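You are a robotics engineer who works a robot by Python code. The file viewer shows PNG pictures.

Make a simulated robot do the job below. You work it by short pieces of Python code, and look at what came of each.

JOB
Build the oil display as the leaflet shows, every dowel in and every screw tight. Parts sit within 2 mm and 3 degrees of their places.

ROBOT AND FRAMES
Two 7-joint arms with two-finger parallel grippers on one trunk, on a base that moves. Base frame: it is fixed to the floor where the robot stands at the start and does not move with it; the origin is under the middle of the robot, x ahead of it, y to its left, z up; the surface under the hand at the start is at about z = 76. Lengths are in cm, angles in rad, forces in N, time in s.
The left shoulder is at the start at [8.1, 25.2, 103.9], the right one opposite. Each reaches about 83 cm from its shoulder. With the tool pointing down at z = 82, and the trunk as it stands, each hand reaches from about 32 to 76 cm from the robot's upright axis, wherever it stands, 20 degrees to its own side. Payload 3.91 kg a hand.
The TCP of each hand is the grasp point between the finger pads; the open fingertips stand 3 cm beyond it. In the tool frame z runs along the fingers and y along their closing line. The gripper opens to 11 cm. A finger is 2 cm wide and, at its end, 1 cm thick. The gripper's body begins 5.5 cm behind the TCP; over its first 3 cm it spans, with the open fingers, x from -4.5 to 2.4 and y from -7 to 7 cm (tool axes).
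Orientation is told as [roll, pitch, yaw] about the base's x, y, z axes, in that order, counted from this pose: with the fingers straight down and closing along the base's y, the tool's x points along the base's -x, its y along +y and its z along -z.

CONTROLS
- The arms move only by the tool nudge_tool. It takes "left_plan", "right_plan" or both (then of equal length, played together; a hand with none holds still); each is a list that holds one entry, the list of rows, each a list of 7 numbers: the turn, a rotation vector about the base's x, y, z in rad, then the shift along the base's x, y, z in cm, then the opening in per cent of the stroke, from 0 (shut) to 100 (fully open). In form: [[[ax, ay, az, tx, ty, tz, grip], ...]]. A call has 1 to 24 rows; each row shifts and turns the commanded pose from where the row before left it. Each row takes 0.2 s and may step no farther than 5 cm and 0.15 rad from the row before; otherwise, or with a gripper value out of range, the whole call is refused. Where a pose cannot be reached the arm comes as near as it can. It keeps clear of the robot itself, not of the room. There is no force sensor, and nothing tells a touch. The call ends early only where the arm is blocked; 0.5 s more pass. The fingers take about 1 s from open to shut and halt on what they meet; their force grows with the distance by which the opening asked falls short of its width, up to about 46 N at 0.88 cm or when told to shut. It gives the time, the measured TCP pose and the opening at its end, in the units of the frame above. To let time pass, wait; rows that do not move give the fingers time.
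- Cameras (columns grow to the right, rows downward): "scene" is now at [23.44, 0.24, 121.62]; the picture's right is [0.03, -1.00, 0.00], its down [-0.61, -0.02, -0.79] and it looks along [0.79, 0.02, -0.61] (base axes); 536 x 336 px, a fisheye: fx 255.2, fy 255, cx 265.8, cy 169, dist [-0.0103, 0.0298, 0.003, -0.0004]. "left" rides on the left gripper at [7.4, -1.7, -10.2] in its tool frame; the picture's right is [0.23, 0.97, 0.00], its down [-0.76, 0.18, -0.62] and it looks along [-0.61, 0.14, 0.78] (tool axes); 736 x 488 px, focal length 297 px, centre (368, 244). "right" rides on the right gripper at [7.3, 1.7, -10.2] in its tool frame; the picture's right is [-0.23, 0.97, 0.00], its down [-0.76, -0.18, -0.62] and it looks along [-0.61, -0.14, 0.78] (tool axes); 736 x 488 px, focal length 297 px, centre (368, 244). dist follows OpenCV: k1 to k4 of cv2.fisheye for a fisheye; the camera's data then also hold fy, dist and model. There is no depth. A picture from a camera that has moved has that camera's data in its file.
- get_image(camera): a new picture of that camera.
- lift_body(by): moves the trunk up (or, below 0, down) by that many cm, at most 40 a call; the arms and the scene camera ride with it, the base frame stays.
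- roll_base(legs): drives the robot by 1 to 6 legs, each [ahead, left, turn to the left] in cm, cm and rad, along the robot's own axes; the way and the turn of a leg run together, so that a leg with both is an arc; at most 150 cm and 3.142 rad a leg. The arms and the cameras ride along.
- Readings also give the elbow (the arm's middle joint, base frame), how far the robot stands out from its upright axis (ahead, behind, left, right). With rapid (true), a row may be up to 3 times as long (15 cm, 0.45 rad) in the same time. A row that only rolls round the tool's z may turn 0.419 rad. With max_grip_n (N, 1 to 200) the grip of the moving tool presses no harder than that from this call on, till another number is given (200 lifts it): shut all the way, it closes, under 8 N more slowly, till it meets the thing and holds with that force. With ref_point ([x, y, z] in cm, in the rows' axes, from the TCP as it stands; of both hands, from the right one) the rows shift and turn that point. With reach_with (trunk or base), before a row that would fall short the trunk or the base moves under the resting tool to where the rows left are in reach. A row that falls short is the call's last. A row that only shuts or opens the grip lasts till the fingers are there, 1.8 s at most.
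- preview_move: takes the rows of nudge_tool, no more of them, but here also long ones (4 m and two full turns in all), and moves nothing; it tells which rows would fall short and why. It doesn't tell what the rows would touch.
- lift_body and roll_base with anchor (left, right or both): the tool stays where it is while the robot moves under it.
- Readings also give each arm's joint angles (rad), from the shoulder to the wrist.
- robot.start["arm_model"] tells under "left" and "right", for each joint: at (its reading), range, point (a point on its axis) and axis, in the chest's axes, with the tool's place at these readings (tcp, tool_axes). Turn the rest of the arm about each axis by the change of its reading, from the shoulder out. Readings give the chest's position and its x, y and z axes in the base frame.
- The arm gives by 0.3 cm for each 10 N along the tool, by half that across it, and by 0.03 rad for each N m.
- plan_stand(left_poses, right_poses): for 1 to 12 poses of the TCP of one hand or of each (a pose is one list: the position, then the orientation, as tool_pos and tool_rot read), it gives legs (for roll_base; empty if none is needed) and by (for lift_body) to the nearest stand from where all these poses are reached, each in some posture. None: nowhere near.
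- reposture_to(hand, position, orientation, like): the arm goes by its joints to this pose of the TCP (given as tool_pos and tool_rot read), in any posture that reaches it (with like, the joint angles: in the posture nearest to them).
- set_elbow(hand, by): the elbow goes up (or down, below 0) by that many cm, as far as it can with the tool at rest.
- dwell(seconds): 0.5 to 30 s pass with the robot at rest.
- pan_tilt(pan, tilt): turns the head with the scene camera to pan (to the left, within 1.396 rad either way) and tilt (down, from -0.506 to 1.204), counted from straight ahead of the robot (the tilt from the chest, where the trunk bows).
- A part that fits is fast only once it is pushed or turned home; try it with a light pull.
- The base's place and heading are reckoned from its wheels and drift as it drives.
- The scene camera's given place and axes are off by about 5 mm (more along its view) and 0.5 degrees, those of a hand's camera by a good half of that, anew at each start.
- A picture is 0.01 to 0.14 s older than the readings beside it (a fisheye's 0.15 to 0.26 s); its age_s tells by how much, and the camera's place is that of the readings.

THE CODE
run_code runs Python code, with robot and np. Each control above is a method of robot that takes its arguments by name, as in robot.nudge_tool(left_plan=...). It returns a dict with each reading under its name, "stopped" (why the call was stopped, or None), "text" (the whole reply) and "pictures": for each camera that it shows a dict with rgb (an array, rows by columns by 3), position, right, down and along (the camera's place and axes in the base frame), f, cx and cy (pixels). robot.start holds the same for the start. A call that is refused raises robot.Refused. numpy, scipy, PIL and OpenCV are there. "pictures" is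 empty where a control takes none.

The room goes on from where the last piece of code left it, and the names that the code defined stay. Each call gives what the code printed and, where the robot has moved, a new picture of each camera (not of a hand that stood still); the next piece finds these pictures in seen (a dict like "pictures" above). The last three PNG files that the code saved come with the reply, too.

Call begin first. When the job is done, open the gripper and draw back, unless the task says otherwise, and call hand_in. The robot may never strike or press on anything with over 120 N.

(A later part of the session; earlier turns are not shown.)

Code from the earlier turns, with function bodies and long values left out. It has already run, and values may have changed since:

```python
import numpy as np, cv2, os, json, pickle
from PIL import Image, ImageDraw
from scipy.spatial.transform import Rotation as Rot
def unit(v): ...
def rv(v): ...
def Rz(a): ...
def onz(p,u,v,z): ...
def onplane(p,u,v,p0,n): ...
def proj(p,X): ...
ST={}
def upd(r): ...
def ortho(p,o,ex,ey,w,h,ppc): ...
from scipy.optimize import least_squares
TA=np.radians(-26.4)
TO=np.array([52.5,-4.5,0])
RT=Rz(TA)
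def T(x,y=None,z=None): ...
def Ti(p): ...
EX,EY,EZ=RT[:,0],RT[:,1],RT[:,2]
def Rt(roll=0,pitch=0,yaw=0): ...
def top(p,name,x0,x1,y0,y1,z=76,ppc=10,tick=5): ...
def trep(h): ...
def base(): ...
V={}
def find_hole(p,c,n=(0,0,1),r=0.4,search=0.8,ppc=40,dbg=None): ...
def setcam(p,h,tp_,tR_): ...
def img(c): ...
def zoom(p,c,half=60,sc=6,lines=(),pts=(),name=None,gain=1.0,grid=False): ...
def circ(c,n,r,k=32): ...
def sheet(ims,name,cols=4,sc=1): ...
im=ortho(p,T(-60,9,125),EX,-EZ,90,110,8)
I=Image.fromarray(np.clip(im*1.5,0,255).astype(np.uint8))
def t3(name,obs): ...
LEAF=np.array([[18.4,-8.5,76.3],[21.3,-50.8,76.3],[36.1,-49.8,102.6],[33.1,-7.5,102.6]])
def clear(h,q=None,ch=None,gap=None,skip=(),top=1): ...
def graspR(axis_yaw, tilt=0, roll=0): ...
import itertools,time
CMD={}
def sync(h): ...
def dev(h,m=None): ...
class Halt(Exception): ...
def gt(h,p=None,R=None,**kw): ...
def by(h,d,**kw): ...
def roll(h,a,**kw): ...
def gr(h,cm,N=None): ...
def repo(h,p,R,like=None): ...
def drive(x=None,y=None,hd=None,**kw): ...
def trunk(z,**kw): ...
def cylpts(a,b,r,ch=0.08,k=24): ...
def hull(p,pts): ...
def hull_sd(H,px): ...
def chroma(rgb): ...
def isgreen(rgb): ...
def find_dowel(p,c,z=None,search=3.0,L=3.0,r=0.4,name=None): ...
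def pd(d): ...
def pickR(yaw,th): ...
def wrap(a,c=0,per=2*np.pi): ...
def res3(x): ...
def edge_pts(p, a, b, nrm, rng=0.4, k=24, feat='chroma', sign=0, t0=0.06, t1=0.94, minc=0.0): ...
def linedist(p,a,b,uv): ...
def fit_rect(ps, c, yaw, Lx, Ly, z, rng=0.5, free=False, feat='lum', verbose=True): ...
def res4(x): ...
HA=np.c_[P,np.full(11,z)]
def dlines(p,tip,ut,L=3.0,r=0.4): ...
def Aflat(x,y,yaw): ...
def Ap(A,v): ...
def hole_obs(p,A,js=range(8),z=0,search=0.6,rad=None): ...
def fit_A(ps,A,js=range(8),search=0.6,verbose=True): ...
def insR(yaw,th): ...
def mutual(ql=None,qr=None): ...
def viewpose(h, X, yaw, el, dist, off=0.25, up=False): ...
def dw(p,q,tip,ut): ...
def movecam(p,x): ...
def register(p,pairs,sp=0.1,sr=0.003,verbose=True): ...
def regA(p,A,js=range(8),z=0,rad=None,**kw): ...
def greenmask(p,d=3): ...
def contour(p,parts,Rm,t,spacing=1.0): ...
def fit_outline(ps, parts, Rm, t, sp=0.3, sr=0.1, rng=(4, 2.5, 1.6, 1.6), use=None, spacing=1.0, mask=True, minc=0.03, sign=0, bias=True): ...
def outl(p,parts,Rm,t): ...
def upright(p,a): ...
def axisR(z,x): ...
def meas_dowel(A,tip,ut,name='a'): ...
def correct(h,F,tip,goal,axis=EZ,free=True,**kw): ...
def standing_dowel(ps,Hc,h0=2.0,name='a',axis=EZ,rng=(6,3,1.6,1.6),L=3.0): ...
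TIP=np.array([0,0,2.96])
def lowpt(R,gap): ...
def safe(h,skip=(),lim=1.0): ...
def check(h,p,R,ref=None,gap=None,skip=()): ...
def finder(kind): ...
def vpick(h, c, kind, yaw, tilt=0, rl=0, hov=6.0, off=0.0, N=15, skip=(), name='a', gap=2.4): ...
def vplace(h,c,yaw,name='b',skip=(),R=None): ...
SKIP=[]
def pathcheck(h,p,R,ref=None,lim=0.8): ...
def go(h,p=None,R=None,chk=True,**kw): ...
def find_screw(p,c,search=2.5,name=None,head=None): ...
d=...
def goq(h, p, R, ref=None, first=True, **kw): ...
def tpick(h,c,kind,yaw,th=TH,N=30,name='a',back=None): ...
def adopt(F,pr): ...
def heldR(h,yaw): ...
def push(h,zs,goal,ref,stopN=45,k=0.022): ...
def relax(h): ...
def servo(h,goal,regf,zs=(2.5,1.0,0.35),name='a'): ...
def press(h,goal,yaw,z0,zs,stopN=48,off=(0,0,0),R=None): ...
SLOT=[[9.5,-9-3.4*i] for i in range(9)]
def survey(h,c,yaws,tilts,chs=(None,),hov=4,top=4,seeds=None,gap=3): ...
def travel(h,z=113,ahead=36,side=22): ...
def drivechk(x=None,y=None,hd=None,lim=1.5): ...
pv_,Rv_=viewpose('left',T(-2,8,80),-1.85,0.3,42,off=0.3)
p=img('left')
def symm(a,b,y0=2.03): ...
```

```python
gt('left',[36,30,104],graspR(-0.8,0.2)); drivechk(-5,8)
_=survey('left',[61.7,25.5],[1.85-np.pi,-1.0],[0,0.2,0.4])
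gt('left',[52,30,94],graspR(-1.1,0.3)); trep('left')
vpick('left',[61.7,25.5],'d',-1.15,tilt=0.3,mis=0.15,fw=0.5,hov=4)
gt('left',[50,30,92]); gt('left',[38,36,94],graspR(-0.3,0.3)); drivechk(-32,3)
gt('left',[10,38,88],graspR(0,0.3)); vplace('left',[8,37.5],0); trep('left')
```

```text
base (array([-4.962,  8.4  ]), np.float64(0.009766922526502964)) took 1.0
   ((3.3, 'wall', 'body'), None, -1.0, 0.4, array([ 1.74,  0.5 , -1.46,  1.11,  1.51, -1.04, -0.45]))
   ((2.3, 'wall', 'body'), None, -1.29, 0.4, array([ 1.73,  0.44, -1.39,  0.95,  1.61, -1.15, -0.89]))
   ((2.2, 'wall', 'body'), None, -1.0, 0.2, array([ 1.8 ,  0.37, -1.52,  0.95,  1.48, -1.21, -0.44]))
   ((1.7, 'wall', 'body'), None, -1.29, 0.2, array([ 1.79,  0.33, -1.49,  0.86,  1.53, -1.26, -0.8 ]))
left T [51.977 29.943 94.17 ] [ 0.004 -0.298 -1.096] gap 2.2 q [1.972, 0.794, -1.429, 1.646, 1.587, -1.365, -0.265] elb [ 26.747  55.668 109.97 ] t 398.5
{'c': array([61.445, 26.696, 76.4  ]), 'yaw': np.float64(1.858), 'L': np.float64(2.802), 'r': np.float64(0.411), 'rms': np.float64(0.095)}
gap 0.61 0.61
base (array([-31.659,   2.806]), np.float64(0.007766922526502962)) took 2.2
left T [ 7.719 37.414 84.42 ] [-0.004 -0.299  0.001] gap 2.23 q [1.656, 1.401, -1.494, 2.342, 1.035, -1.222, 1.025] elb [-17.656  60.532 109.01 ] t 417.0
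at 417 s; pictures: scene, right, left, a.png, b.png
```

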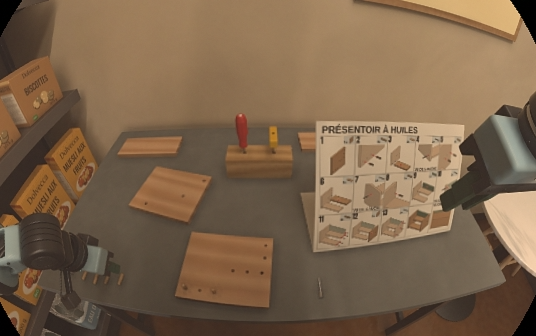

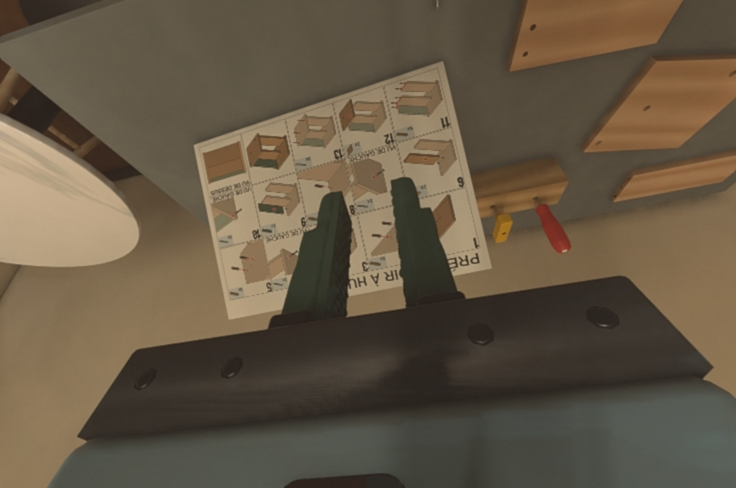

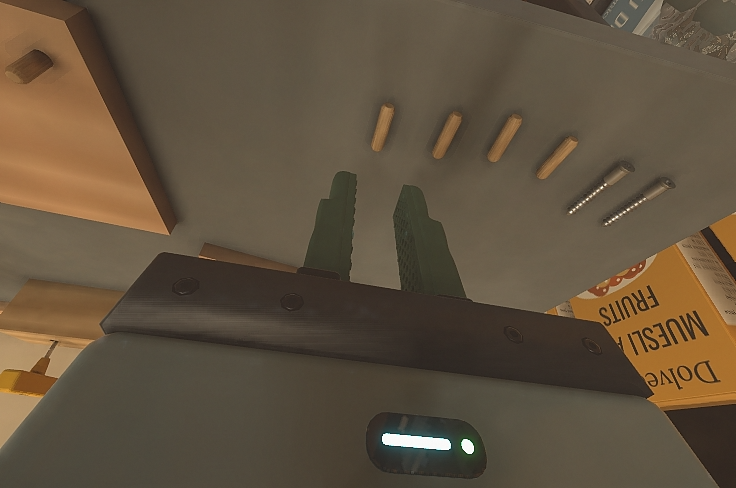

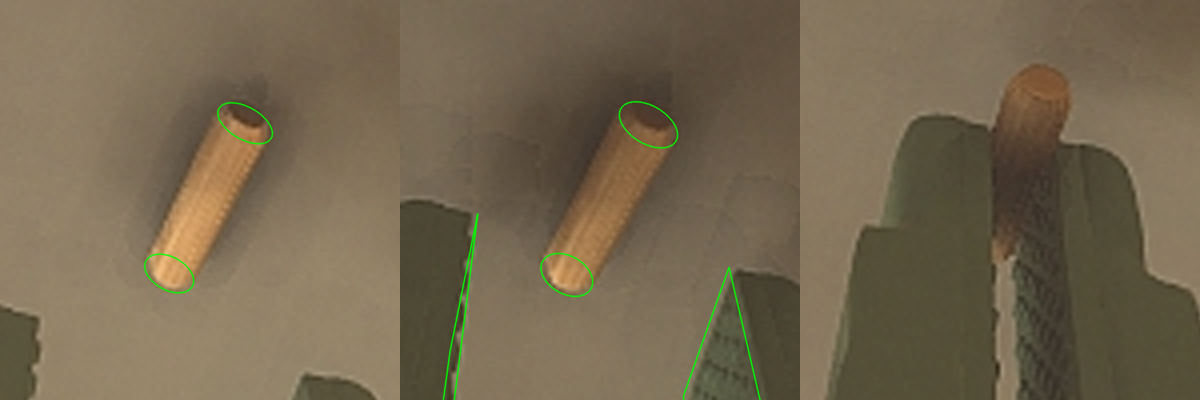

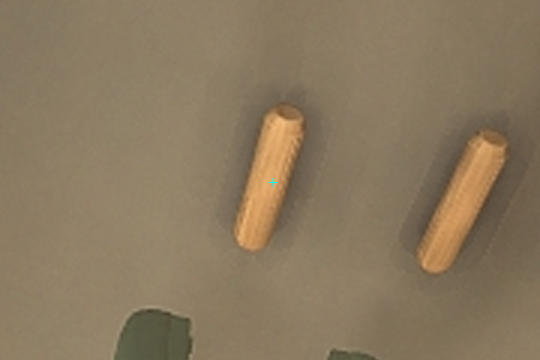

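```python
h18=r'''
_sift=cv2.SIFT_create(contrastThreshold=0.02)
def leaf_feats(p):
    o=T(LEAF[3]); e1=RT@unit(LEAF[1]-LEAF[0]); e2=RT@unit(LEAF[0]-LEAF[3]); ppc=14
    a=ortho(p,o-e1*4-e2*4,e1,e2,50,38,ppc); g=cv2.createCLAHE(2.0,(4,4)).apply(cv2.cvtColor(a,cv2.COLOR_RGB2GRAY))
    mask=(cv2.erode(((a.astype(int).sum(2)>200)).astype(np.uint8),np.ones((1,1)))*255)
    k,d=_sift.detectAndCompute(g,None)
    xy=np.array([kk.pt for kk in k])/ppc+0.5/ppc-4
    return xy,d,o+xy[:,:1]*e1+xy[:,1:]*e2
def set_frame(x):
    global TA,TO,RT,EX,EY,EZ
    c=T(27,-28,0); TO=c+Rz(x[2])@(TO-c)+RT@[x[0],x[1],0]; TA=TA+x[2]; RT=Rz(TA); EX,EY,EZ=RT[:,0],RT[:,1],RT[:,2]
def reloc(ps=None,apply=True):
    ps=ps or [img('right')]; O=[]
    for p in ps:
        xy,d,W=leaf_feats(p)
        for rxy,rd,rX in LEAFREF:
            for m in cv2.BFMatcher().knnMatch(d,rd,k=2):
                if m[0].distance<0.8*m[1].distance and np.linalg.norm(xy[m[0].queryIdx]-rxy[m[0].trainIdx])<3.5: O.append((p,rX[m[0].trainIdx],proj(p,W[m[0].queryIdx])))
    c=np.array([27,-28,0.])
    def f(x): return np.concatenate([(proj(p,T((np.array([o[1] for o in O if o[0] is p])-c)@Rz(x[2]).T+c+[x[0],x[1],0]))-np.array([o[2] for o in O if o[0] is p])).ravel() for p in ps if sum(o[0] is p for o in O)>1])
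    s_=least_squares(f,np.zeros(3),loss='soft_l1',f_scale=1); s_=least_squares(f,s_.x,loss='cauchy',f_scale=0.6)
    print('reloc',s_.x,len(O),'med',np.median(abs(s_.fun)).round(2))
    if apply and len(O)>15 and np.median(abs(s_.fun))<1.2: set_frame(s_.x)
    return s_.x
'''
open('h18.py','w').write(h18); exec(h18)
LEAF=np.array([[18.4,-8.5,76.3],[21.3,-50.8,76.3],[36.05,-49.8,102.5],[33.15,-7.5,102.5]])
LEAFREF=[]
for k in ('r4',):
    p=setcam(V[k],'right',V[k]['tp'],V[k]['tR']); xy,d,W=leaf_feats(p); ok=(xy[:,0]>0.5)&(xy[:,0]<42)&(xy[:,1]>0.5)&(xy[:,1]<29.5); LEAFREF.append((xy[ok],d[ok],Ti(W[ok]))); print(ok.sum())
pr=img('right'); reloc([pr])
xy,d,W=leaf_feats(pr); ok=(xy[:,0]>0.5)&(xy[:,0]<42)&(xy[:,1]>0.5)&(xy[:,1]<29.5); LEAFREF.append((xy[ok],d[ok],Ti(W[ok])))
print(base())
by('left',[8,-6,14]); pl=img('left')
for j,(x,y) in enumerate(Ti(HA[8:])[:,:2]): pass
print([Ti(find_hole(pl,T(x,y,77.6),r=0.5,search=1.5)['X']) for x,y in [(31.62,36.26),(34.84,25.6),(40.9,20.43)]])
zoom(pr,[368,200],(368,200),1.5,lines=[T(LEAF[[0,1,2,3,0]]),T([[2,-64.7,76],[2,63.7,76],[70.5,63.7,76],[70.5,-64.7,76],[2,-64.7,76]])[2:5],T([[43.53,-5.2,83.1],[43.53,13.8,83.1],[50.58,13.8,83.1]])],name='a')
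```

```text
2089
reloc [0.549 1.024 0.018] 314 med 0.23
(array([-31.686,   2.855]), np.float64(-0.01051710534589878))
[array([31.601, 36.216, 77.6  ]), array([34.834, 25.562, 77.6  ]), array([40.917, 20.386, 77.6  ])]
at 419 s; pictures: scene, left, a.png
```

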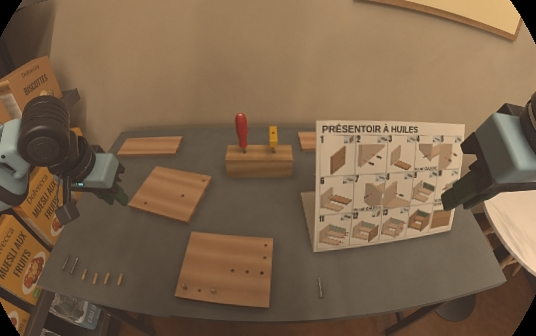

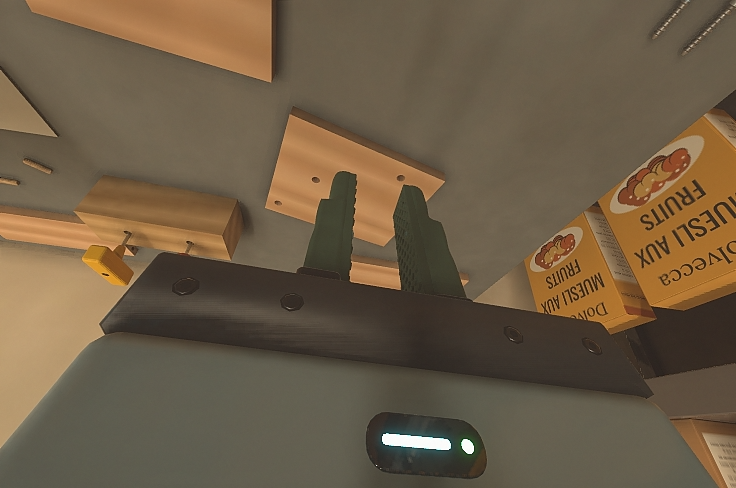

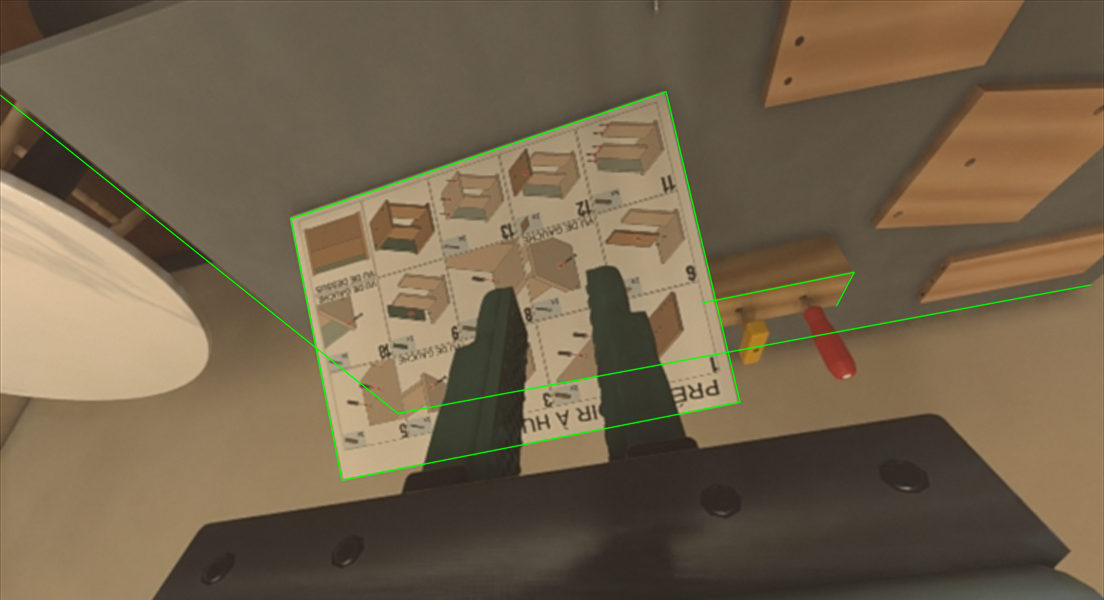

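```python
t0=time.time()
IT={'D7':([44,-13.4],1.0),'D8':([48.9,-21],1.57),'S4':([57.5,-4.2],1.65),'S5':([65.5,0],0.2),'D9':([56.4,-37.5],0.7),'S6':([65.4,-39],1.425),'D10':([50.3,-59.6],-0.13)}
for k,(c,a) in IT.items():
    for h in ('left','right'):
        sg=1 if h=='left' else -1
        chs=[(-3,c[1]-25*sg+dy,0,112.6) for dy in (-14,0,14) if -62<c[1]-25*sg+dy<22]
        if not chs: continue
        print(k,h); survey(h,c,[a,a-np.pi],[-0.4,0,0.4] ,chs,top=2)
print(time.time()-t0)
```

```text
D7 left
   ((2.2, 'leaflet', 'fore'), (-3, -24.4, 0, 112.6), 1.0, 0, array([ 1.85,  0.52, -1.7 ,  1.78,  1.33, -1.38,  2.3 ]))
   ((1.8, 'key', 'cam'), (-3, -24.4, 0, 112.6), -2.14, 0, array([ 1.85,  0.52, -1.7 ,  1.78,  1.33, -1.38, -0.84]))
D7 right
   ((-3.0, 'leaflet', 'upper'), (-3, -2.4000000000000004, 0, 112.6), 1.0, -0.4, array([ 1.9 ,  0.25, -1.79,  1.45,  1.53, -1.68,  0.22]))
   ((-3.3, 'leaflet', 'elbow'), (-3, 11.6, 0, 112.6), 1.0, -0.4, array([ 1.92,  0.61, -1.81,  1.65,  1.45, -1.65,  0.07]))
D8 left
   ((2.9, 'leaflet', 'elbow'), (-3, -32, 0, 112.6), 1.57, 0, array([ 1.86,  0.46, -1.68,  1.58,  1.37, -1.37,  2.72]))
   ((2.9, 'leaflet', 'elbow'), (-3, -32, 0, 112.6), -1.57, 0, array([ 1.86,  0.46, -1.68,  1.58,  1.37, -1.37, -0.42]))
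D8 right
   ((-2.3, 'leaflet', 'upper'), (-3, -10, 0, 112.6), 1.57, -0.4, array([ 1.93,  0.2 , -1.83,  1.4 ,  1.35, -1.64, -0.32]))
   ((-2.3, 'leaflet', 'upper'), (-3, -10, 0, 112.6), -1.57, 0.4, array([ 1.93,  0.2 , -1.83,  1.4 ,  1.35, -1.64,  2.82]))
S4 left
   ((2.0, 'block', 'body'), (-3, -29.2, 0, 112.6), -1.49, -0.4, array([ 1.92,  0.38, -1.81,  1.14,  1.31, -1.56, -0.67]))
   ((2.0, 'block', 'body'), (-3, -15.2, 0, 112.6), -1.49, -0.4, array([ 1.89,  0.01, -1.78,  0.84,  1.34, -1.62, -0.62]))
S4 right
   ((-2.1, 'leaflet', 'upper'), (-3, 20.8, 0, 112.6), 1.65, -0.4, array([ 1.93,  0.41, -1.81,  1.22,  1.26, -1.53, -0.77]))
   ((-2.1, 'leaflet', 'upper'), (-3, 20.8, 0, 112.6), -1.49, 0.4, array([ 1.93,  0.41, -1.81,  1.22,  1.26, -1.53,  2.37]))
S5 left
   ((0.5, 'red', 'fore'), (-3, -39, 0, 112.6), 0.2, 0.4, array([ 1.83,  0.77, -1.63,  1.16,  1.23, -0.98,  0.72]))
   ((0.5, 'red', 'fore'), (-3, -39, 0, 112.6), -2.94, -0.4, array([ 1.83,  0.77, -1.63,  1.16,  1.23, -0.98, -2.42]))
S5 right
   ((-2.5, 'key', 'fore'), (-3, 11, 0, 112.6), -2.94, -0.4, array([ 1.23, -0.34,  0.13,  1.15, -0.29, -1.48,  2.97]))
   ((-4.3, 'leaflet', 'upper'), (-3, 11, 0, 112.6), 0.2, 0.4, array([ 1.84,  0.33, -1.65,  1.16,  1.15, -1.04,  0.76]))
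D9 left
   ((-2.8, 'leaflet', 'upper'), (-3, -48.5, 0, 112.6), -2.44, -0.4, array([ 1.89,  0.28, -1.77,  1.42,  1.05, -1.44, -1.19]))
   ((-3.1, 'leaflet', 'upper'), (-3, -48.5, 0, 112.6), 0.7, 0.4, array([ 1.88,  0.28, -1.75,  1.42,  1.04, -1.45,  1.95]))
D9 right
   ((1.7, 'leaflet', 'fore'), (-3, -26.5, 0, 112.6), 0.7, 0.4, array([ 1.76,  0.58, -1.58,  1.58,  1.16, -1.02,  0.38]))
   ((1.5, 'leaflet', 'elbow'), (-3, -26.5, 0, 112.6), 0.7, 0, array([ 1.86,  0.32, -1.64,  1.2 ,  1.43, -1.37,  0.2 ]))
S6 left
S6 right
   ((-1.4, 'wall', 'body'), (-3, -28, 0, 112.6), -1.72, -0.4, array([ 1.76,  0.21, -1.35,  0.65,  1.63, -1.22,  2.05]))
   ((-1.7, 'wall', 'body'), (-3, -28, 0, 112.6), 1.43, 0.4, array([ 1.76,  0.21, -1.35,  0.65,  1.63, -1.22, -1.09]))
D10 right
   ((7.9, 'table', 'body'), (-3, -48.6, 0, 112.6), -0.13, 0, array([ 1.86,  0.44, -1.68,  1.52,  1.39, -1.37,  1.24]))
   ((7.9, 'table', 'body'), (-3, -48.6, 0, 112.6), -3.27, 0, array([ 1.86,  0.44, -1.68,  1.52,  1.39, -1.37, -1.9 ]))
37.700411796569824
at 419 s; pictures: none, as the robot has not moved
```

```python
travel('left')
pv_,Rv_=viewpose('right',T(0,-60,20),-1.2,1.15,100,off=0.35,up=True); print(Ti(pv_),check('right',pv_,Rv_))
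gt('right',[0,-35,105],Rt(0,0,-1.2)); p1=img('right')
gt('right',[-8,-48,100],Rt(0,-0.1,-1.57)); p2=img('right')
sheet([zoom(p,[368,170],(368,170),1.7,grid=True,gain=1.4) for p in (p1,p2)],'a',1)
```

```text
[-12.765 -22.646  99.165] (np.float64(9.300745700763063), (22.0, 'table', 'body'), array([ 2.74,  0.02, -2.09,  2.48,  2.16, -1.59,  0.18]))
at 427 s; pictures: scene, right, left, a.png
```

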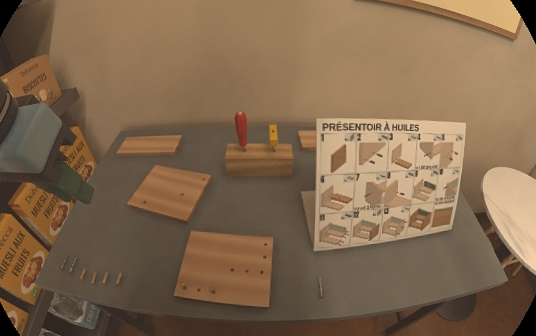

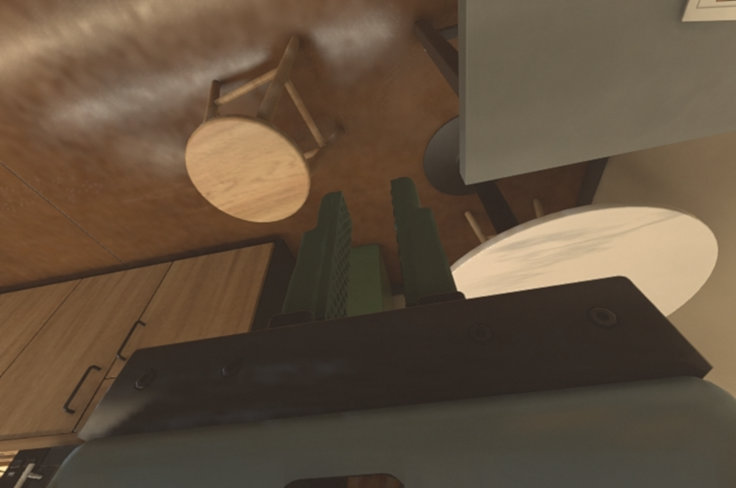

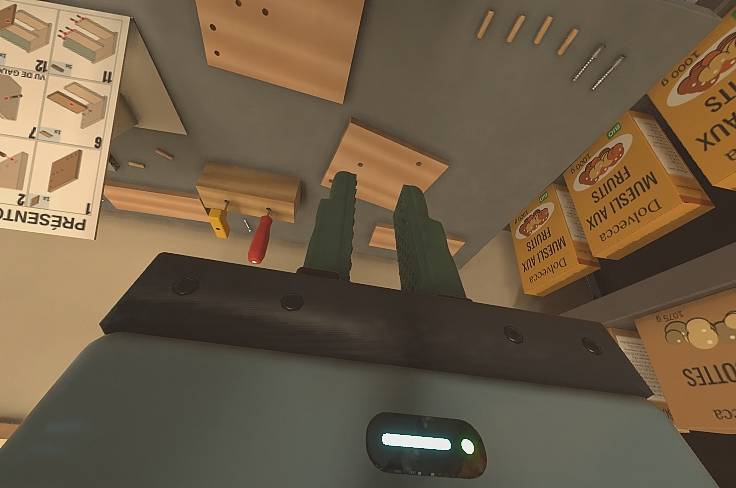

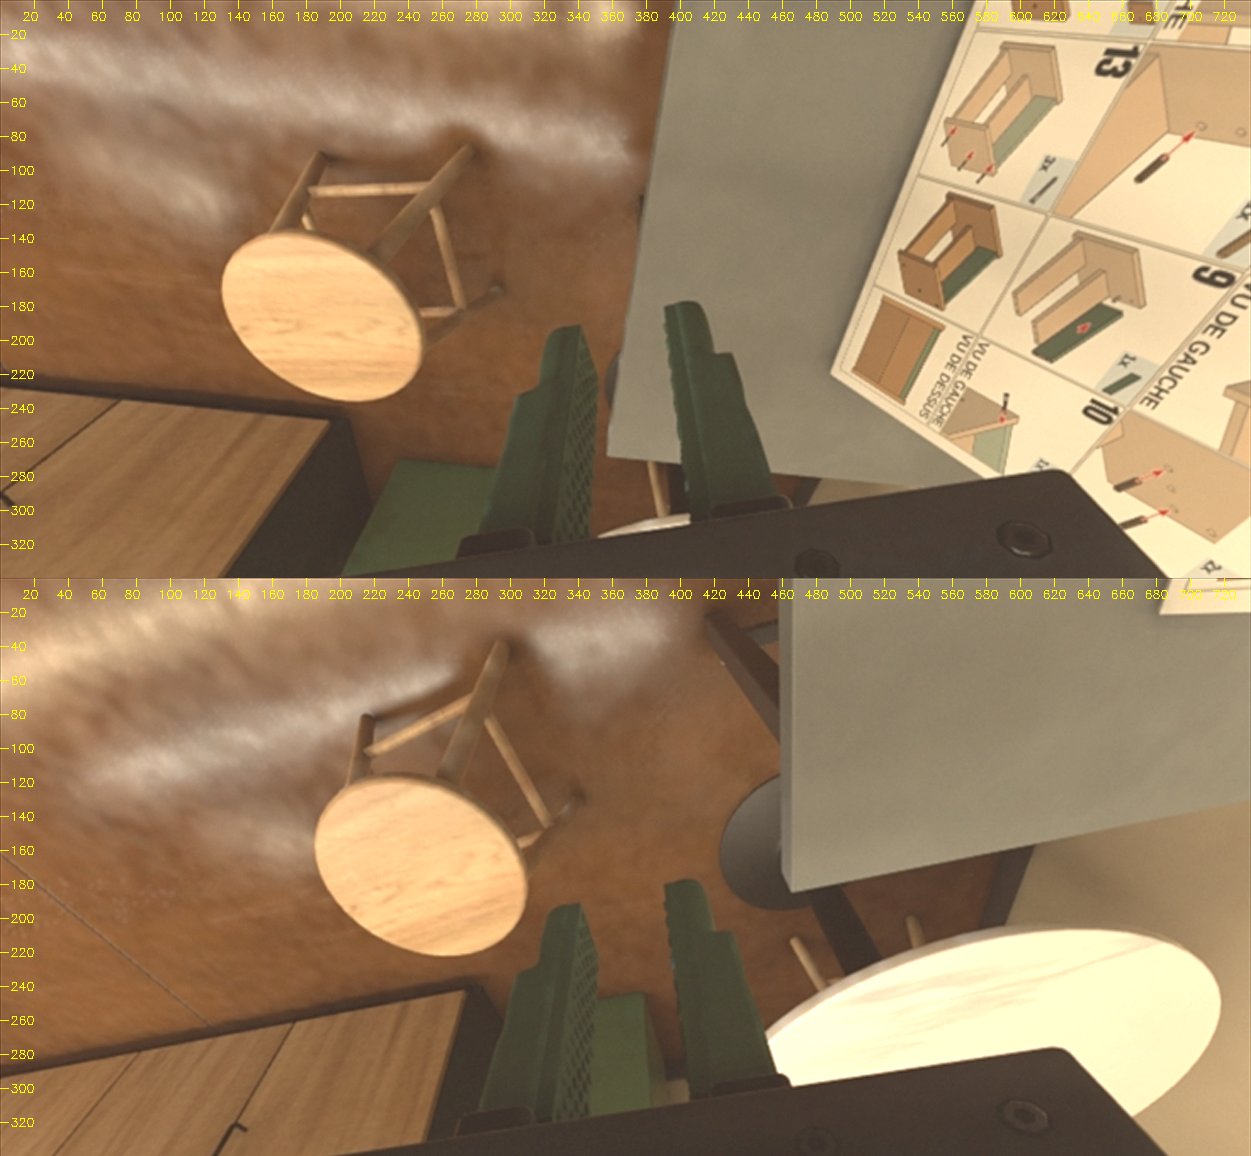

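```python
print('stool feet',[Ti(onz(p2,*uv,0)).round(0) for uv in ((295,38),(216,82),(340,128))])
t3('stool seat',[(p1,190,186),(p2,247,168)])
print('table leg foot',Ti(onz(p2,420,22,0)).round(0))
print('round base',Ti(onz(p2,424,160,0)).round(0),Ti(onz(p2,458,117,0)).round(0))
for z in (76,90,100,110): print(z,[Ti(onz(p2,*uv,z)).round(0) for uv in ((455,265),(540,215),(640,206),(716,250))],[Ti(onz(V['r2'],*uv,z)).round(0) for uv in ((630,230),(680,105),(670,300))])
```

```text
stool feet [array([-29., -54.,   0.]), array([-60., -59.,   0.]), array([-24., -84.,   0.])]
stool seat [-39.127 -67.766  49.045] [0.81, 0.8]
table leg foot [  8. -59.   0.]
round base [   5. -104.    0.] [ 19. -90.   0.]
76 [array([  0., -80.,  76.]), array([ 13., -72.,  76.]), array([ 27., -74.,  76.]), array([ 43., -87.,  76.])] [array([ 16., -75.,  76.]), array([ 37., -77.,  76.]), array([ -2., -88.,  76.])]
90 [array([ -2., -63.,  90.]), array([  5., -58.,  90.]), array([ 13., -59.,  90.]), array([ 22., -67.,  90.])] [array([ 24., -63.,  90.]), array([ 39., -64.,  90.]), array([ 11., -72.,  90.])]
100 [array([ -5., -51., 100.]), array([ -1., -48., 100.]), array([  3., -49., 100.]), array([  7., -53., 100.])] [array([ 30., -54., 100.]), array([ 41., -55., 100.]), array([ 20., -61., 100.])]
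110 [array([ -7., -38., 110.]), array([ -7., -39., 110.]), array([ -7., -38., 110.]), array([ -8., -38., 110.])] [array([ 35., -45., 110.]), array([ 42., -46., 110.]), array([ 29., -50., 110.])]
at 427 s; pictures: none, as the robot has not moved
```

```python
gt('right',[4,-25,112],Rt(0,-0.3,0)); travel('right',z=116,ahead=34); travel('left',z=116,ahead=34)
drivechk(-20,-25); reloc(); drivechk(-3.5,-25); reloc(); print(base())
gt('left',[42,-8,112],graspR(-0.5,0.1)); pl=img('left'); trep('left')
top(pl,'a',36,72,-50,12,ppc=18)
```

```text
base (array([-20.381, -24.576]), np.float64(-0.007517105345898778)) took 2.8
reloc [-0.112  0.247  0.002] 481 med 0.34
base (array([ -3.276, -25.248]), np.float64(-0.00980422344957066)) took 1.8
reloc [ 0.124  0.012 -0.003] 9 med 0.41
(array([ -3.276, -25.248]), np.float64(-0.00980422344957066))
left T [ 41.981  -8.121 112.   ] [-0.002 -0.096 -0.502] gap 2.23 q [2.375, 0.73, -1.333, 1.909, 1.88, -1.827, 0.757] elb [ 29.582  19.399 119.98 ] t 437.4
at 437 s; pictures: scene, right, left, a.png
```

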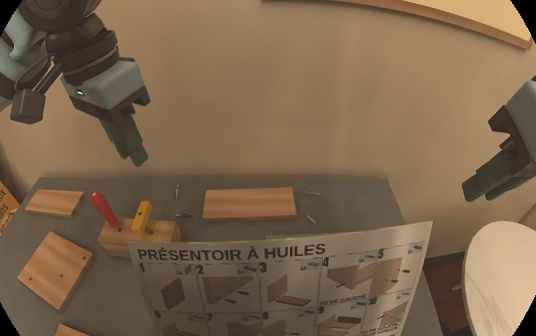

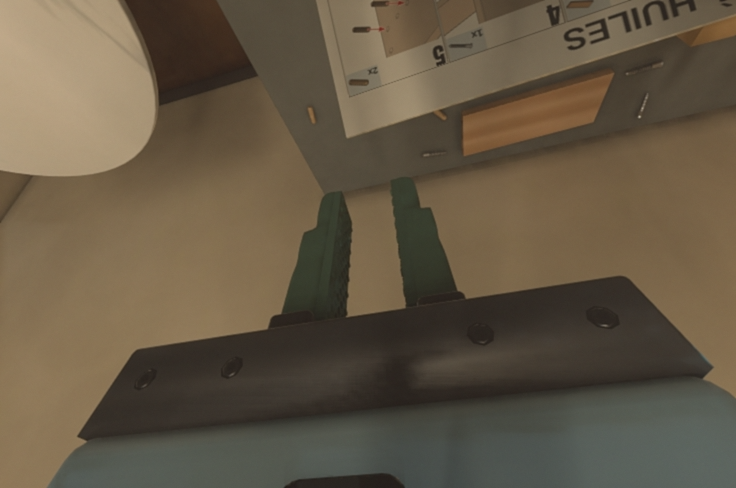

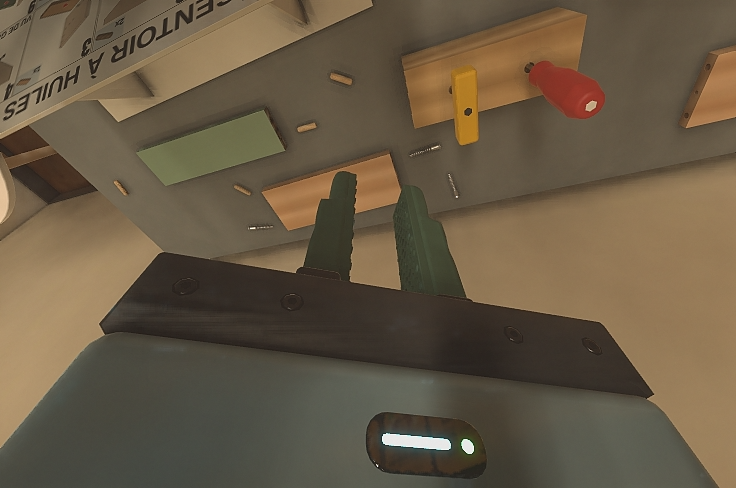

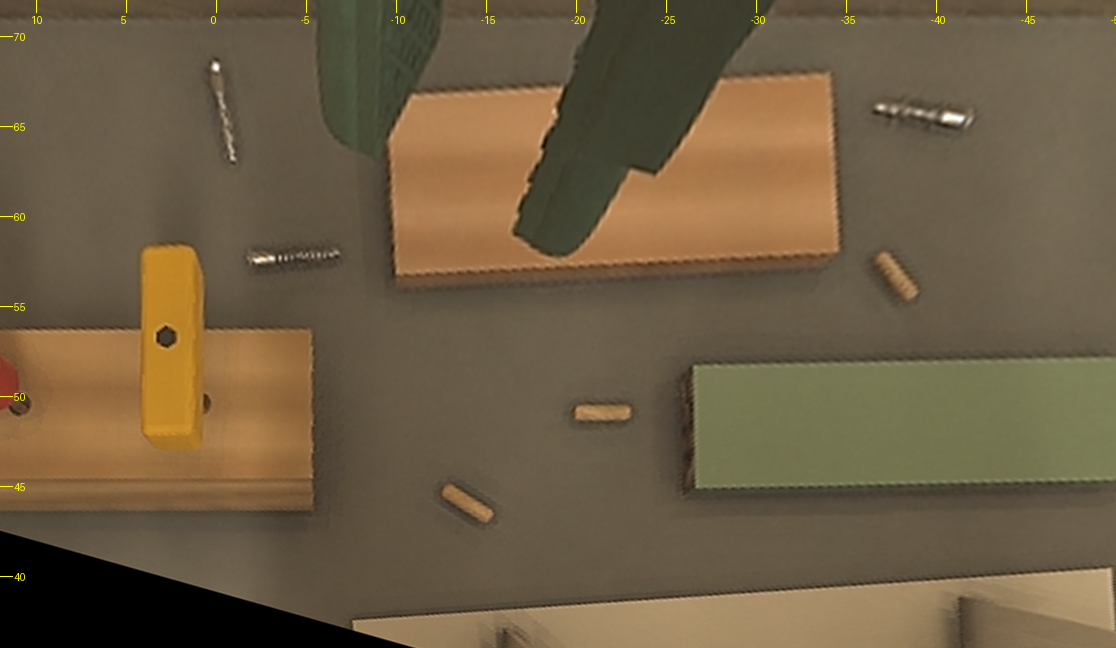

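```python
h19=r'''
def elbow(h,d):
    r=upd(robot.set_elbow(hand=h,by=float(d))); e,er=dev(h)
    if np.linalg.norm(e)>0.3: print('elbow dev',e); sync(h)
    return r
def creep(h,p,R=None,ref=None,step=3.0,want=2.5,verbose=False):
    p0,Rc=CMD[h]; R=Rc if R is None else R; rf=np.zeros(3) if ref is None else np.array(ref,float)
    a0=p0+Rc@rf; dr=Rot.from_matrix(R@Rc.T).as_rotvec(); n=max(1,int(np.ceil(max(np.linalg.norm(p-a0)/step,np.linalg.norm(dr)/0.25))))
    for i in range(1,n+1):
        a=a0+(p-a0)*i/n; Ri=rv(dr*i/n)@Rc
        for k in range(3):
            e,c,q=check(h,a,Ri,rf,skip=SKIP)
            if c[0]<want and c[2] in ('fore','elbow','upper') and c[1] in ('leaflet','red','key','block'):
                z=ST[h+'_elbow'][2]; elbow(h,3)
                if ST[h+'_elbow'][2]<z+0.5: break
            else: break
        go(h,a,Ri,ref=ref)
        if verbose: print(Ti(a).round(1),clear(h,skip=SKIP),round(ST[h+'_elbow'][2],1))
    print('creep',Ti(p).round(1),clear(h,skip=SKIP,top=2),'q',np.round(ST[h+'_joint angles'],2))
UP=[[2.3,0.5,-2.1,1.6,1.7,-1.1,0]]
'''
open('h19.py','w').write(h19); exec(h19)
for yaw in (1.0,1.3,-2.14,-1.85):
    _=survey('left',[44,-13.9],[yaw],[-0.25,0,0.25],top=1,seeds=[[2.2,0.5,-2.0,1.6,1.7,-1.1,1.3+yaw]])
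```

```text
((2.4, 'leaflet', 'fore'), None, 1.0, 0, array([ 2.16,  0.45, -2.09,  1.8 ,  1.54, -1.08,  2.35]))
   ((2.4, 'leaflet', 'fore'), None, 1.3, 0, array([ 2.16,  0.45, -2.09,  1.8 ,  1.54, -1.08,  2.65]))
   ((2.0, 'gusset', 'body'), None, -2.14, 0, array([ 2.16,  0.45, -2.09,  1.8 ,  1.54, -1.08, -0.79]))
   ((1.4, 'gusset', 'body'), None, -1.85, 0, array([ 2.16,  0.45, -2.09,  1.8 ,  1.54, -1.08, -0.5 ]))
at 437 s; pictures: none, as the robot has not moved
```

```python
h='left'; gr(h,3.2)
gt(h,[45,-13,112],graspR(1.0)); creep(h,T(44.6,-13,82.5),graspR(1.0),ref=TIP)
vpick(h,[44,-13.9],'d',1.0,fw=1.0)
creep(h,T(45,-13,112)); 
```

```text
creep [ 44.6 -13.   82.5] [(3.6, 'leaflet', 'fore'), (5.2, 'key', 'body')] q [ 2.09  0.56 -1.8   1.85  1.52 -1.36  2.3 ]
{'c': array([ 43.849, -13.786,  76.4  ]), 'yaw': np.float64(1.003), 'L': np.float64(2.993), 'r': np.float64(0.438), 'rms': np.float64(0.134)}
gap 0.62 0.62
creep [ 45. -13. 112.] [(11.8, 'leaflet', 'finger'), (17.9, 'wall', 'body')] q [ 2.46  0.54 -1.55  1.69  1.95 -1.75  2.2 ]
at 459 s; pictures: scene, left, a.png
```

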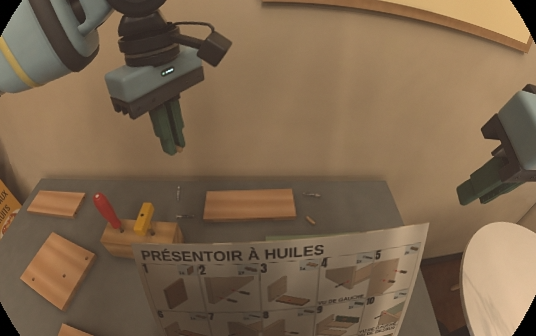

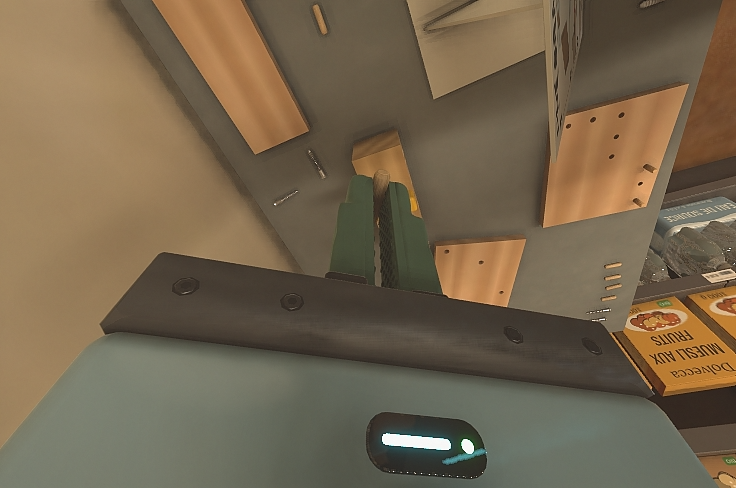

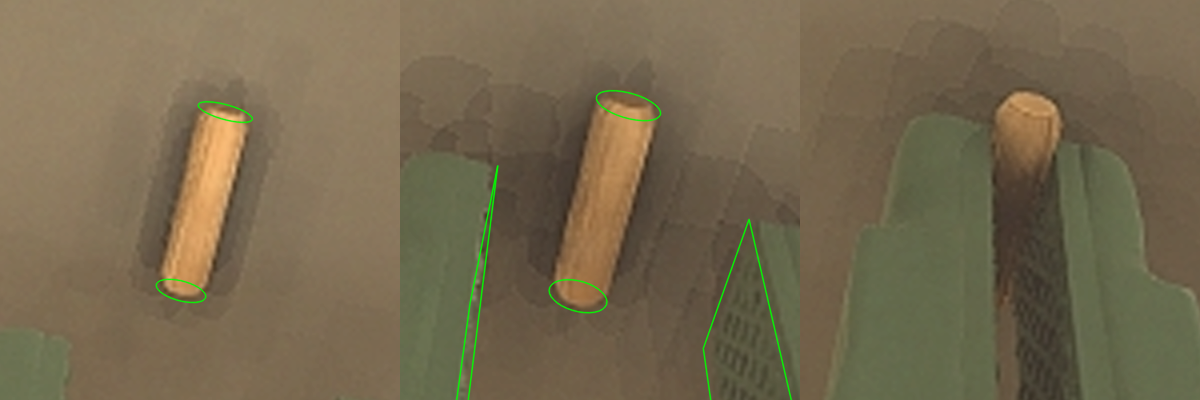

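```python
gt('left',[40,0,113],graspR(0.2))
h='right'; _=survey(h,[50.3,-59.6],[-0.13],[0,0.2],top=2)
gr(h,3.2); gt(h,[48,-60,112],graspR(-0.13)); creep(h,T(51.5,-59.8,82.5),graspR(-0.13),ref=TIP)
vpick(h,[50.3,-59.8],'d',-0.13,fw=1.2)
creep(h,T(48,-60,112)); gt(h,[38,-50,113],graspR(0))
drivechk(-31,-20); reloc()
gt('left',[10,-8,100],graspR(0)); vplace('left',SLOT[1],0,name=None); gt('left',[10,-2,100])
gt('right',[10,-40,98],graspR(0)); vplace('right',SLOT[7],0,name=None)
```

```text
((7.9, 'table', 'body'), None, -0.13, 0, array([ 1.83,  0.91, -1.64,  1.56,  1.43, -1.32,  0.79]))
   ((6.5, 'leaflet', 'wrist'), None, -0.13, 0.2, array([ 1.82,  1.01, -1.66,  1.75,  1.21, -1.18,  0.95]))
creep [ 51.5 -59.8  82.5] [(8.8, 'leaflet', 'cam'), (13.8, 'wall', 'body')] q [ 2.05  0.92 -1.75  1.57  1.56 -1.38  0.77]
{'c': array([ 50.07 , -58.957,  76.4  ]), 'yaw': np.float64(3.003), 'L': np.float64(2.958), 'r': np.float64(0.417), 'rms': np.float64(0.061)}
gap 0.68 0.68
creep [ 48. -60. 112.] [(15.6, 'leaflet', 'finger'), (17.4, 'wall', 'body')] q [ 2.47  0.93 -1.56  1.57  1.82 -1.9   0.81]
base (array([-31.182, -20.165]), np.float64(-0.008804223449570658)) took 2.3
reloc [-0.118  0.298  0.002] 696 med 0.3
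at 502 s; pictures: scene, right, left, a.png
```

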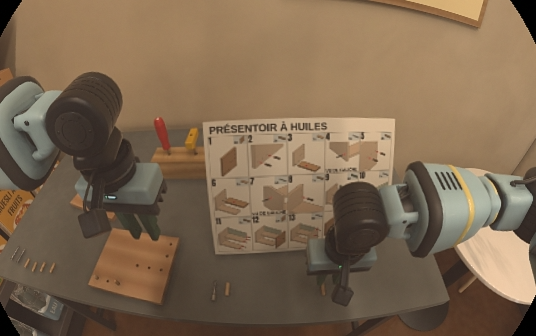

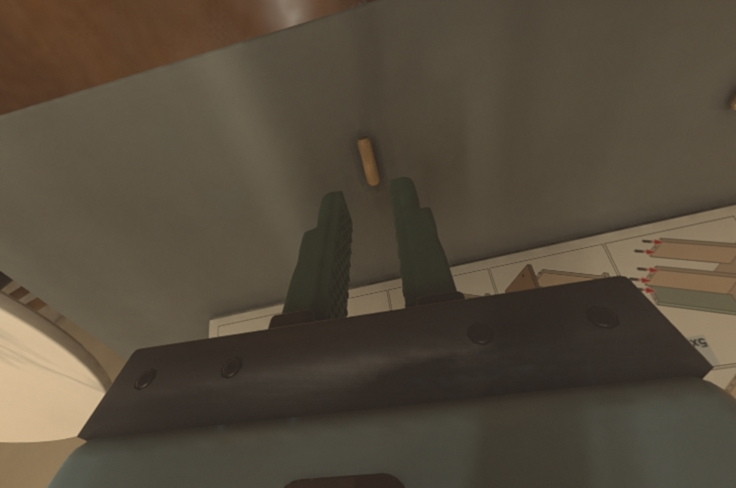

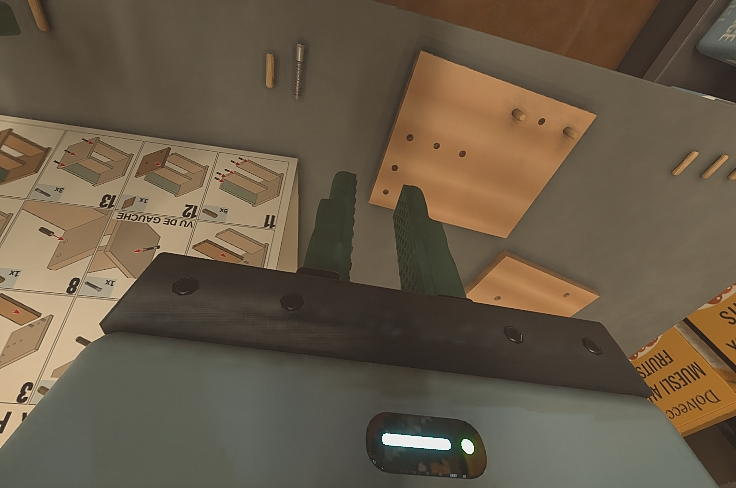

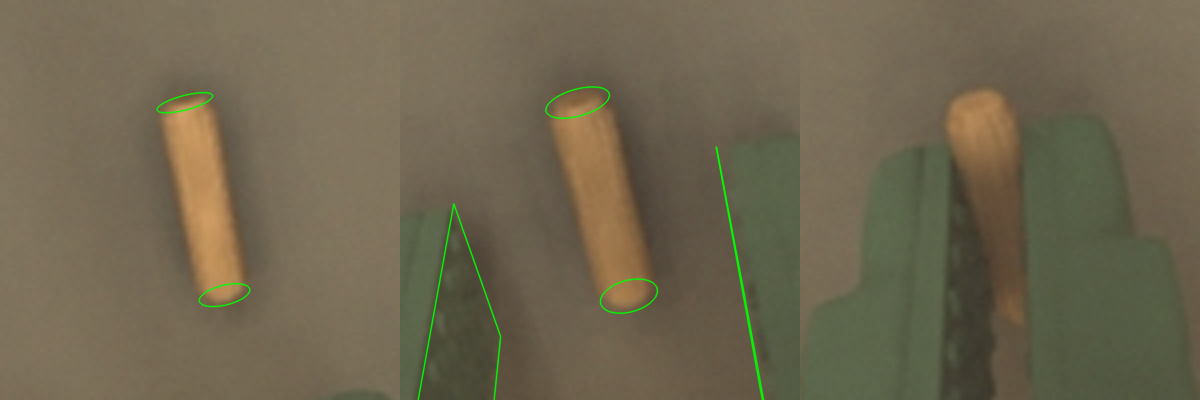

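```python
travel('right',z=116,ahead=34); travel('left',z=116,ahead=34)
drivechk(-18,-29); reloc(); drivechk(-3,-29); print(base())
for yaw in (1.57,-1.57):
    _=survey('left',[48.9,-21.2],[yaw],[-0.25,0,0.25],top=2,seeds=[[2.2,0.5,-2.0,1.6,1.7,-1.1,1.2+yaw]])
for yaw in (0.7,1.0):
    _=survey('right',[56.4,-37.6],[yaw],[0,0.2,0.4],top=2,seeds=[[2.2,0.5,-2.0,1.6,1.7,-1.1,1.0-yaw]])
```

```text
STOPPED: stopped in leg 1: the robot was blocked; the commanded pose is now the measured one
base (array([-19.929, -27.244]), np.float64(-0.007462802715259453)) took 7.9
reloc [-0.17   0.173  0.003] 417 med 0.35
base (array([ -3.085, -29.316]), np.float64(-0.014004321575825485)) took 2.1
(array([ -3.085, -29.316]), np.float64(-0.014004321575825485))
   ((5.3, 'leaflet', 'fore'), None, 1.57, -0.25, array([ 2.07,  0.49, -1.98,  1.63,  1.67, -0.93,  2.66]))
   ((5.0, 'leaflet', 'elbow'), None, 1.57, 0, array([ 2.12,  0.32, -2.05,  1.56,  1.63, -1.11,  2.79]))
   ((5.0, 'leaflet', 'elbow'), None, -1.57, 0, array([ 2.12,  0.32, -2.05,  1.56,  1.63, -1.11, -0.35]))
   ((4.4, 'leaflet', 'elbow'), None, -1.57, -0.25, array([ 2.14,  0.15, -2.11,  1.44,  1.64, -1.3 , -0.3 ]))
   ((4.5, 'leaflet', 'elbow'), None, 0.7, 0.2, array([ 2.06,  0.33, -1.98,  1.37,  1.57, -0.97,  0.36]))
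   ((2.9, 'leaflet', 'elbow'), None, 0.7, 0, array([ 2.03,  0.2 , -1.95,  1.14,  1.7 , -1.2 ,  0.22]))
   ((4.8, 'leaflet', 'elbow'), None, 1.0, 0.2, array([ 2.05,  0.34, -1.96,  1.33,  1.65, -0.97, -0.02]))
   ((4.3, 'leaflet', 'fore'), None, 1.0, 0.4, array([ 1.99,  0.47, -1.9 ,  1.48,  1.52, -0.8 ,  0.02]))
at 517 s; pictures: scene, right, left
```

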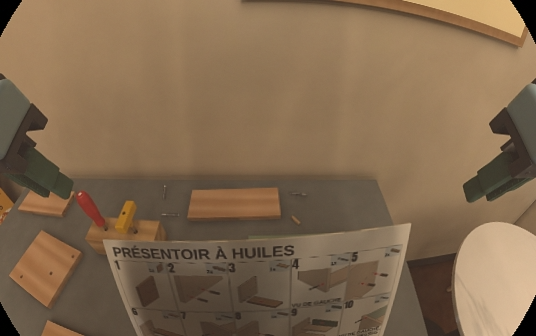

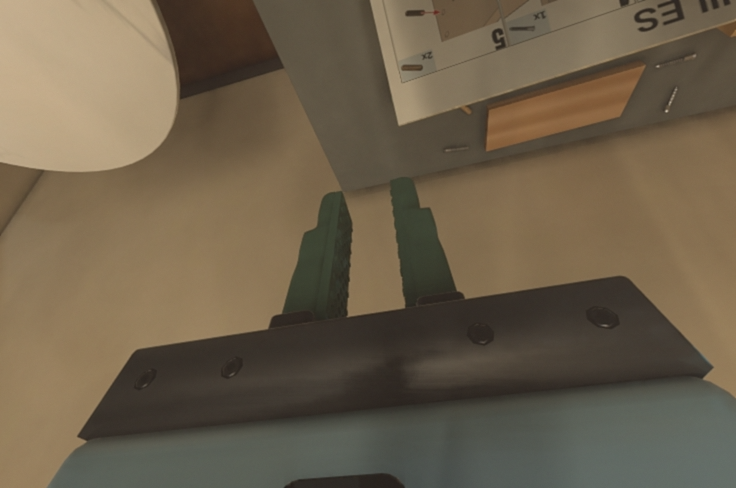

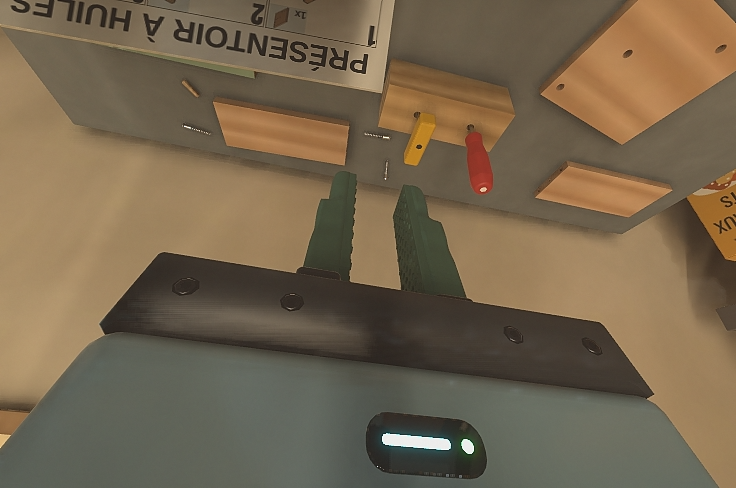

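```python
_drive=drive
def drive(*a,**k):
    r=_drive(*a,**k)
    if r.get('stopped'): raise Halt()
    return r
gt('right',[24,-66,108],Rt(0,0,-0.6)); goq('right',T(12,-72,100),Rt(0,0.15,-2.6+2*np.pi)); trep('right'); p3=img('right')
zoom(p3,[368,170],(368,170),2,grid=True,gain=1.4,pts=[T(-29,-54,0),T(-60,-59,0),T(-24,-84,0),T(-39.1,-67.8,49)],name='a')
```

```text
DEV right [9.187 4.392 5.88 ] [-0.096  0.065  0.66 ] ['right hand out of reach, approached as far as the arm can: row 2 (row 2: joint 4 at its end (1 is at the shoulder); short by 0.5 cm and 0.017 rad)']
right T [ 21.187 -67.608 105.88 ] [ 0.012  0.037 -1.938] gap 2.15 q [2.475, 1.716, -1.326, 2.51, 2.086, -1.943, 2.824] elb [  1.403 -87.99  111.39 ] t 521.6
Traceback (most recent call last):
  File "code71", line 7, in <module>
    gt('right',[24,-66,108],Rt(0,0,-0.6)); goq('right',T(12,-72,100),Rt(0,0.15,-2.6+2*np.pi)); trep('right'); p3=img('right')
                                           ~~~^^^^^^^^^^^^^^^^^^^^^^^^^^^^^^^^^^^^^^^^^^^^^^^
Halt
at 522 s; pictures: scene, right
```

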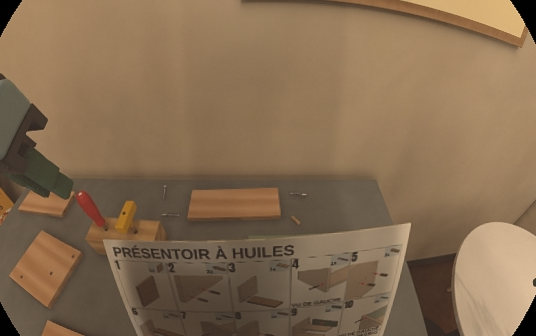

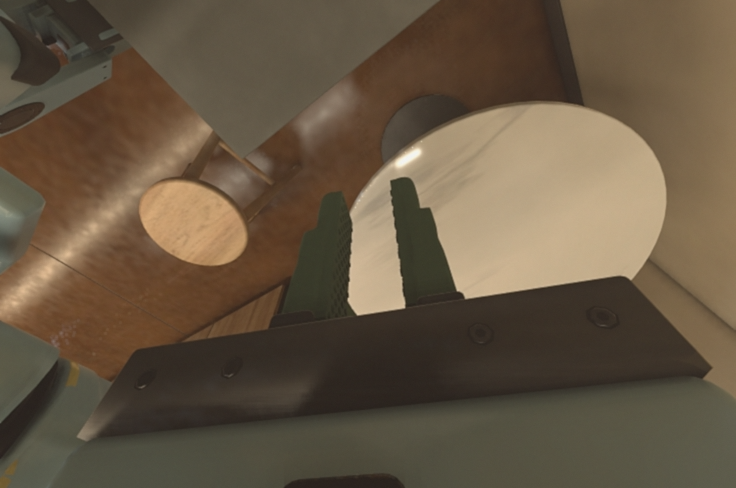

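```python
p3=img('right')
sheet([zoom(p,T(-39.1,-67.8,35),(120,100),3,[circ(T(-39.1,-67.8,49),EZ,15.5)],grid=True,gain=1.4,pts=[T(-29,-54,0),T(-60,-59,0),T(-24,-84,0),T(-39.1,-67.8,49)]) for p in (p3,)]+[zoom(p3,[100,100],(100,100),3,gain=1.5,grid=True)],'a')
```

```text
at 522 s; pictures: a.png
```

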